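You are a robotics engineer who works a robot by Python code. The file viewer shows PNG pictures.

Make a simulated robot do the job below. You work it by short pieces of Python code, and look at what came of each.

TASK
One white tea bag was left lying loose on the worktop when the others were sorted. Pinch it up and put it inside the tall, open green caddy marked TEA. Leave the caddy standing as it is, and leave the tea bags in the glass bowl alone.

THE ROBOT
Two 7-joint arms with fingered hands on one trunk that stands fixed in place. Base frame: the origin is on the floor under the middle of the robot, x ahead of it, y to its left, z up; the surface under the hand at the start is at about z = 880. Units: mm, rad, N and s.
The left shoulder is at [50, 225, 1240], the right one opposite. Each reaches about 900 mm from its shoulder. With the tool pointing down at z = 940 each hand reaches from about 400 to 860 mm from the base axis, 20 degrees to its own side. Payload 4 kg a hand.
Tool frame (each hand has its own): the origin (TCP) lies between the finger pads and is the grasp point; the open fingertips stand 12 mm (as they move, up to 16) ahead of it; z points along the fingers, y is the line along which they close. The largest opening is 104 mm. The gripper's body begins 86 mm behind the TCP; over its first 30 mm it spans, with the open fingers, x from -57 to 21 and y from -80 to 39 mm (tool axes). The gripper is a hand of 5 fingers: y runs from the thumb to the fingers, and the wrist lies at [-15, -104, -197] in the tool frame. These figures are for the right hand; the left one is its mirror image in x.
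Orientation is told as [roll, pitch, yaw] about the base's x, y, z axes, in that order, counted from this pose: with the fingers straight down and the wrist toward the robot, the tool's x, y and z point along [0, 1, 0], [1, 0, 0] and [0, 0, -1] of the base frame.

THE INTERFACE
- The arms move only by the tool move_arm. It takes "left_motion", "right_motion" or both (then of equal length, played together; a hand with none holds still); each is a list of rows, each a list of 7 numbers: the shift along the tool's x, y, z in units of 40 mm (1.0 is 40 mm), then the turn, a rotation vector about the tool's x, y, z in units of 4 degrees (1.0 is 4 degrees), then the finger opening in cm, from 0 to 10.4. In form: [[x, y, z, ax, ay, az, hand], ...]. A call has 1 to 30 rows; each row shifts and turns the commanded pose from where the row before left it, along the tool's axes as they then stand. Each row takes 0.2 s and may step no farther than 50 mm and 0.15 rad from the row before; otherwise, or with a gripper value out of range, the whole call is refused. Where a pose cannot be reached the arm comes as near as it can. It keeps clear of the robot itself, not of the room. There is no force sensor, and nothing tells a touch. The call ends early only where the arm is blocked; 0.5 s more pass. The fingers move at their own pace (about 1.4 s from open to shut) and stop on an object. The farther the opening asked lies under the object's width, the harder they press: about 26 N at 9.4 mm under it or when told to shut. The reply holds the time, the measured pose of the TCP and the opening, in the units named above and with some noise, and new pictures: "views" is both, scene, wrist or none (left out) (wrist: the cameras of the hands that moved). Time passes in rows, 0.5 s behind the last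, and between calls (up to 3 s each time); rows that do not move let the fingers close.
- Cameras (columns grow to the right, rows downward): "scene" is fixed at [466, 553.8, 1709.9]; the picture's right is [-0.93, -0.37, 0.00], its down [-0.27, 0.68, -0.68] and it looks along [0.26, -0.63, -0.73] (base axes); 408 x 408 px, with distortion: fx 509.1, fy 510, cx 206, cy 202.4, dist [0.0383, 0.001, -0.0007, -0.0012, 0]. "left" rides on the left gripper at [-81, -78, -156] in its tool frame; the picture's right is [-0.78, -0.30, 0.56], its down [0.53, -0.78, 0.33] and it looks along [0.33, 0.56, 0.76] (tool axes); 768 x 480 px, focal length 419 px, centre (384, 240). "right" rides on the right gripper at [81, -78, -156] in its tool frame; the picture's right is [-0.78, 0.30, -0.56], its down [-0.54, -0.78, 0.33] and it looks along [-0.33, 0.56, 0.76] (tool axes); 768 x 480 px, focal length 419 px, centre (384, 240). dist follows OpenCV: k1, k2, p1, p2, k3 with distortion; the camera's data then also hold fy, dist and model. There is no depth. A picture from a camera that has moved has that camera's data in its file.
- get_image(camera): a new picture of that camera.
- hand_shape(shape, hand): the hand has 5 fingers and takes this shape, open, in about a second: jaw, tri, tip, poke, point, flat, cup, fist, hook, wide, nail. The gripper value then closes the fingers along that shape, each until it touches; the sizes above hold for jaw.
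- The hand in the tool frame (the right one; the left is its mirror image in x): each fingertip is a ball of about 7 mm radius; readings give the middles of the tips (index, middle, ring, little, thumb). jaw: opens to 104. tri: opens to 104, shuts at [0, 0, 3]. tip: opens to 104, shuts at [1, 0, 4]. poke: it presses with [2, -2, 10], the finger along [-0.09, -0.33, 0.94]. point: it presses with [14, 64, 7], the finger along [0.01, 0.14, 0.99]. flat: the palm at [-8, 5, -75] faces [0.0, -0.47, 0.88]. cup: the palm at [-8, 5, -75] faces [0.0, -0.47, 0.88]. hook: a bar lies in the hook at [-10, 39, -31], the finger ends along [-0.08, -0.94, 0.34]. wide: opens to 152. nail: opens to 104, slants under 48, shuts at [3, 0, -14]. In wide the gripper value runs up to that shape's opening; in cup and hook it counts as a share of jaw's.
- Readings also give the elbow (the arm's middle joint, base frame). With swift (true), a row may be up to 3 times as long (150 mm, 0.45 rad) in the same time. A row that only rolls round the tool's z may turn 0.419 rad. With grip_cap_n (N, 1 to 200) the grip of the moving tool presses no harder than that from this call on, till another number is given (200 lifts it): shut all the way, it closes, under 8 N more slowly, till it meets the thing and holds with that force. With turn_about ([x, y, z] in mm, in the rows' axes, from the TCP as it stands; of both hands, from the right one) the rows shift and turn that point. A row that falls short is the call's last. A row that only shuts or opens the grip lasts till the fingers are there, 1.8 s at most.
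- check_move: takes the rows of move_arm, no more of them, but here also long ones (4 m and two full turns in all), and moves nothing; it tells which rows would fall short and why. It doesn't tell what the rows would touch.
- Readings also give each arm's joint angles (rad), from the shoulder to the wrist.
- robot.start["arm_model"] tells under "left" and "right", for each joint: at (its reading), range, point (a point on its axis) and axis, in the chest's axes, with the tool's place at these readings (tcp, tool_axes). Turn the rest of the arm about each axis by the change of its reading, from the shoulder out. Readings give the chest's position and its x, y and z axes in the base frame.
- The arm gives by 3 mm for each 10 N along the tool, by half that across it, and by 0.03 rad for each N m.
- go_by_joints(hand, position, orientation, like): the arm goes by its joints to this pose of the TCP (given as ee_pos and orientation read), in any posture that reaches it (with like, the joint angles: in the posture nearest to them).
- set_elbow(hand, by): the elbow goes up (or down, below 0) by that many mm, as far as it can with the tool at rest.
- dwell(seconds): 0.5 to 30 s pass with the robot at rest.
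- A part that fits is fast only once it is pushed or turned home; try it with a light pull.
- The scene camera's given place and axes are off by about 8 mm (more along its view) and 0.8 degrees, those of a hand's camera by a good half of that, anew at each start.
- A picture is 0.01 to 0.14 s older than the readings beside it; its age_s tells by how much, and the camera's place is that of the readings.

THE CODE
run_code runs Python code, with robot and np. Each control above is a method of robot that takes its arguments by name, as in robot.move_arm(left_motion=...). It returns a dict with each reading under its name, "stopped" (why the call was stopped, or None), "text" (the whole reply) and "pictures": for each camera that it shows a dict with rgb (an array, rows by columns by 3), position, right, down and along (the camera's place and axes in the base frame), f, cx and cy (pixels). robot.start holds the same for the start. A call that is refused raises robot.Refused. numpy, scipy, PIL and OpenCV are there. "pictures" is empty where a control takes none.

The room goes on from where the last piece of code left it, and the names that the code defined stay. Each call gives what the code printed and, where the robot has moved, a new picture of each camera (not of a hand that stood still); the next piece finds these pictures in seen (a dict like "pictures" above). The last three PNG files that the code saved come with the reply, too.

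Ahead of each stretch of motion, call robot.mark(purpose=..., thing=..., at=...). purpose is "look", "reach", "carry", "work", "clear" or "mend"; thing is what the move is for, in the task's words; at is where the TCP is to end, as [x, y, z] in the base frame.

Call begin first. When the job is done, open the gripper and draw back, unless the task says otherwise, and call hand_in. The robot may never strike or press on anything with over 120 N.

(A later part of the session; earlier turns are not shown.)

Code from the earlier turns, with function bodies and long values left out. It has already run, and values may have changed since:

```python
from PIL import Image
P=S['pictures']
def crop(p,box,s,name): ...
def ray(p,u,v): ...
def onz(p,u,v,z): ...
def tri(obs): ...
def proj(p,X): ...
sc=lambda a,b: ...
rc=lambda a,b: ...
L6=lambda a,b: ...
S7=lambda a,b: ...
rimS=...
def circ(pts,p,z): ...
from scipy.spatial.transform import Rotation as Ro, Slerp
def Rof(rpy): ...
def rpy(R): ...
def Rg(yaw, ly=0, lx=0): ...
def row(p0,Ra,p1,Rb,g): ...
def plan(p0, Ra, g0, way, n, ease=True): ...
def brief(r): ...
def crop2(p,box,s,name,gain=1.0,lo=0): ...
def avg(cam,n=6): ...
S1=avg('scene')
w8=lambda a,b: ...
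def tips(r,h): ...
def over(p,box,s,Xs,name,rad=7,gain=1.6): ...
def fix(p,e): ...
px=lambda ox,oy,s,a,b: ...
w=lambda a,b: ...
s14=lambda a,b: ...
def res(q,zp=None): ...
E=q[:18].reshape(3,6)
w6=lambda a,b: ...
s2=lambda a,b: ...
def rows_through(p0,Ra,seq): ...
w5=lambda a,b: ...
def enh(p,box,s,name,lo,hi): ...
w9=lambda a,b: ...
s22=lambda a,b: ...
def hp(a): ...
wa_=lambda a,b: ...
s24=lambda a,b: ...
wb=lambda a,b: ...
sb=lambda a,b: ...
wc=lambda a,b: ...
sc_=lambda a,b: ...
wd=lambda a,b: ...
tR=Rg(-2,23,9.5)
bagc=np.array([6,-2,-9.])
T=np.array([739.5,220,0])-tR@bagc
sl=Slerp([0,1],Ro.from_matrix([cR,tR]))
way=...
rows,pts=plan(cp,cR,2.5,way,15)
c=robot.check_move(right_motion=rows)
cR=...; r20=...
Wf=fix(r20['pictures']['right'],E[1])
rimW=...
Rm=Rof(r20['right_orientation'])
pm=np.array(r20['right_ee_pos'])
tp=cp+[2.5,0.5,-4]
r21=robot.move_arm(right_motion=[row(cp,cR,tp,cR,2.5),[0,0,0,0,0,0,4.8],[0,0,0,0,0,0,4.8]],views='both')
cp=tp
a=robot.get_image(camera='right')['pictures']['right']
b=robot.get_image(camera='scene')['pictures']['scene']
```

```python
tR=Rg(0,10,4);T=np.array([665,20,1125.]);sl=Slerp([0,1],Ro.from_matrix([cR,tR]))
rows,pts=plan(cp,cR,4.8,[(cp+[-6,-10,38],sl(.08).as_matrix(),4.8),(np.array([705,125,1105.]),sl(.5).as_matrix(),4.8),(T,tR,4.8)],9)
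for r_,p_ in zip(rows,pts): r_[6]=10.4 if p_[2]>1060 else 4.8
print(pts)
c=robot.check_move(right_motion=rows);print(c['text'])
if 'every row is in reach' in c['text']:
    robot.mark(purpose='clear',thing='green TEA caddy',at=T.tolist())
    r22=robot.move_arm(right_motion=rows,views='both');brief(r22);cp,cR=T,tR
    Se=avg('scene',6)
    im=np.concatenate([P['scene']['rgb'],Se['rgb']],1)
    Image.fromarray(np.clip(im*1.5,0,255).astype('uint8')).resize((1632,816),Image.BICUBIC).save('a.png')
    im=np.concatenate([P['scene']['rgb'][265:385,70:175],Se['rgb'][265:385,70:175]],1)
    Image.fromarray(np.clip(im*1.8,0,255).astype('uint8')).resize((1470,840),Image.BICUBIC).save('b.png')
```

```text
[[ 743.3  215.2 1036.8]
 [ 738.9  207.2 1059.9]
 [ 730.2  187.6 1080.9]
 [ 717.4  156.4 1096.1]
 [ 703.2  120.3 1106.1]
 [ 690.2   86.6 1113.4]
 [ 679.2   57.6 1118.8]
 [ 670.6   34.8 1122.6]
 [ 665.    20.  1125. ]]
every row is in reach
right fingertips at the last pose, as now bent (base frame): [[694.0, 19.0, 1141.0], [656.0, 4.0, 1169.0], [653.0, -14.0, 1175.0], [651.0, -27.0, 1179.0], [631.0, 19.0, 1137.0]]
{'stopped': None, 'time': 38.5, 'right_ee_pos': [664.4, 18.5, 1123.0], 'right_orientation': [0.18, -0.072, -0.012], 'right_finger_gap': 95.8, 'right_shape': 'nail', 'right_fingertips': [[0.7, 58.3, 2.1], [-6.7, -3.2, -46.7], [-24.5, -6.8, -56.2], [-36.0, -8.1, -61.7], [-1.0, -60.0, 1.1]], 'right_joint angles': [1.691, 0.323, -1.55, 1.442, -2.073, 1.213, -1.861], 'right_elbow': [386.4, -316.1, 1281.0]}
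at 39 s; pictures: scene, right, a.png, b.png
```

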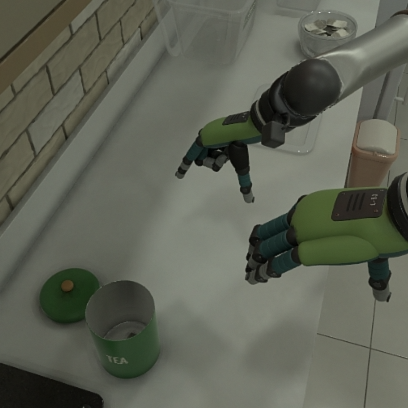

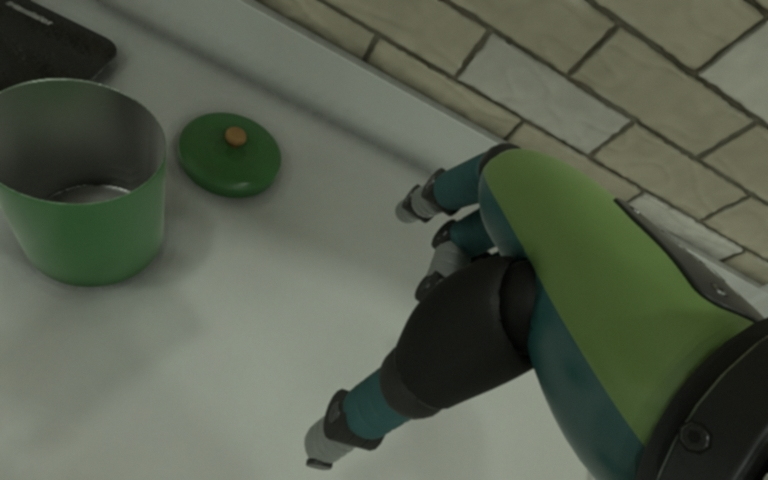

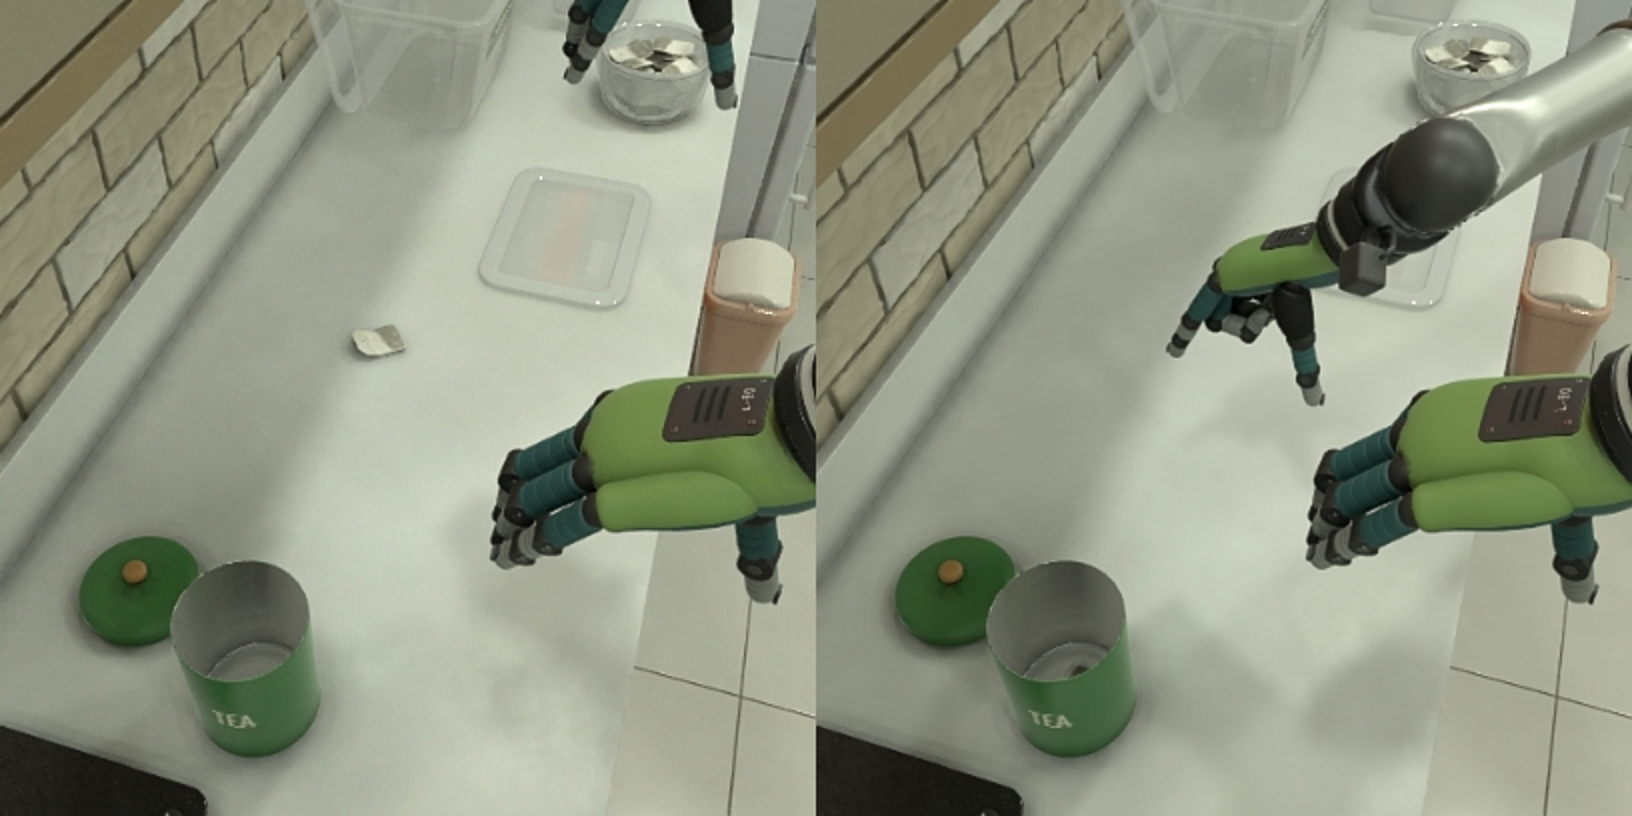

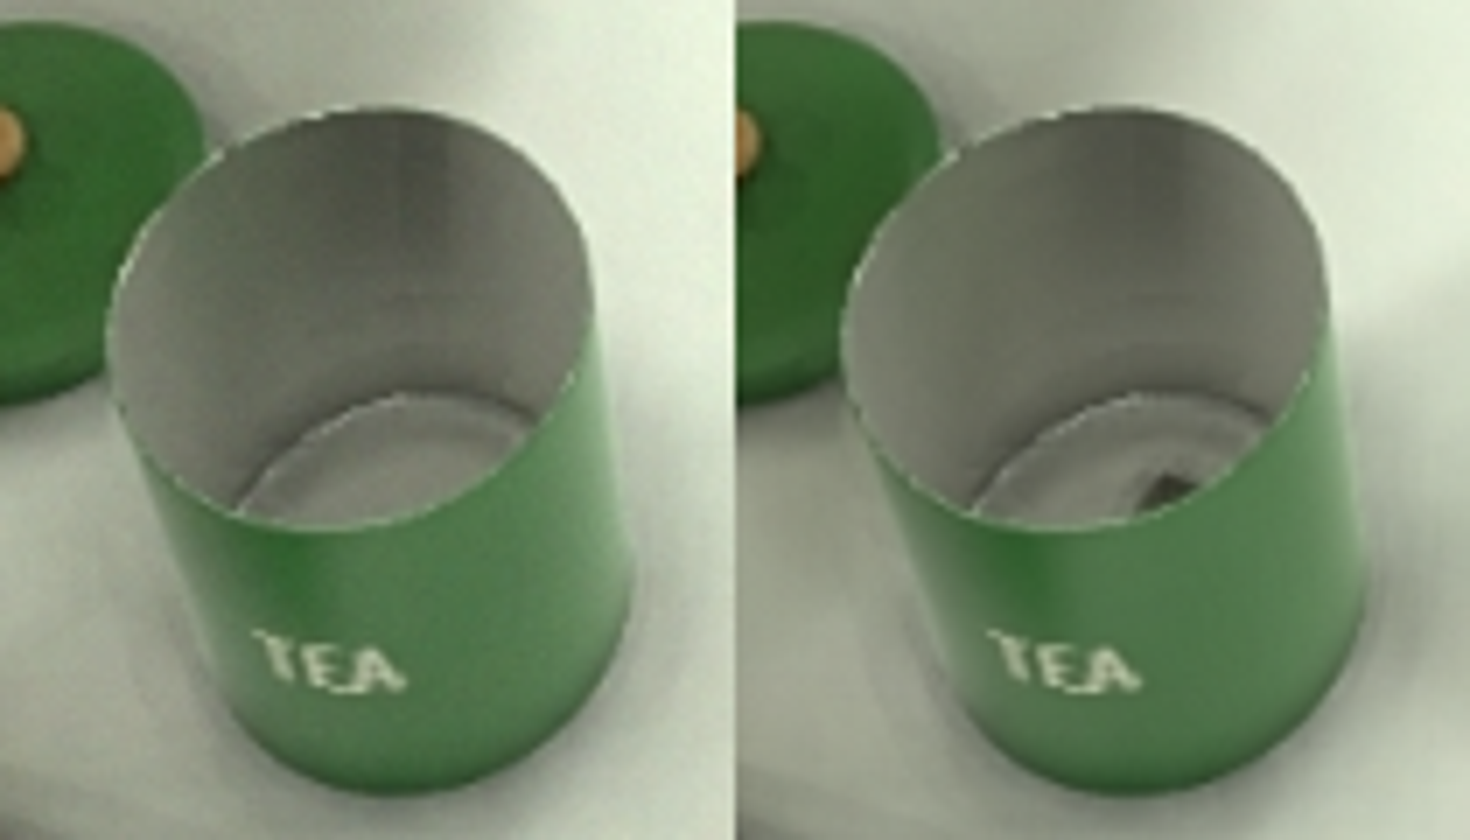

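Request:
hand_in()

```text
Handed in.
```

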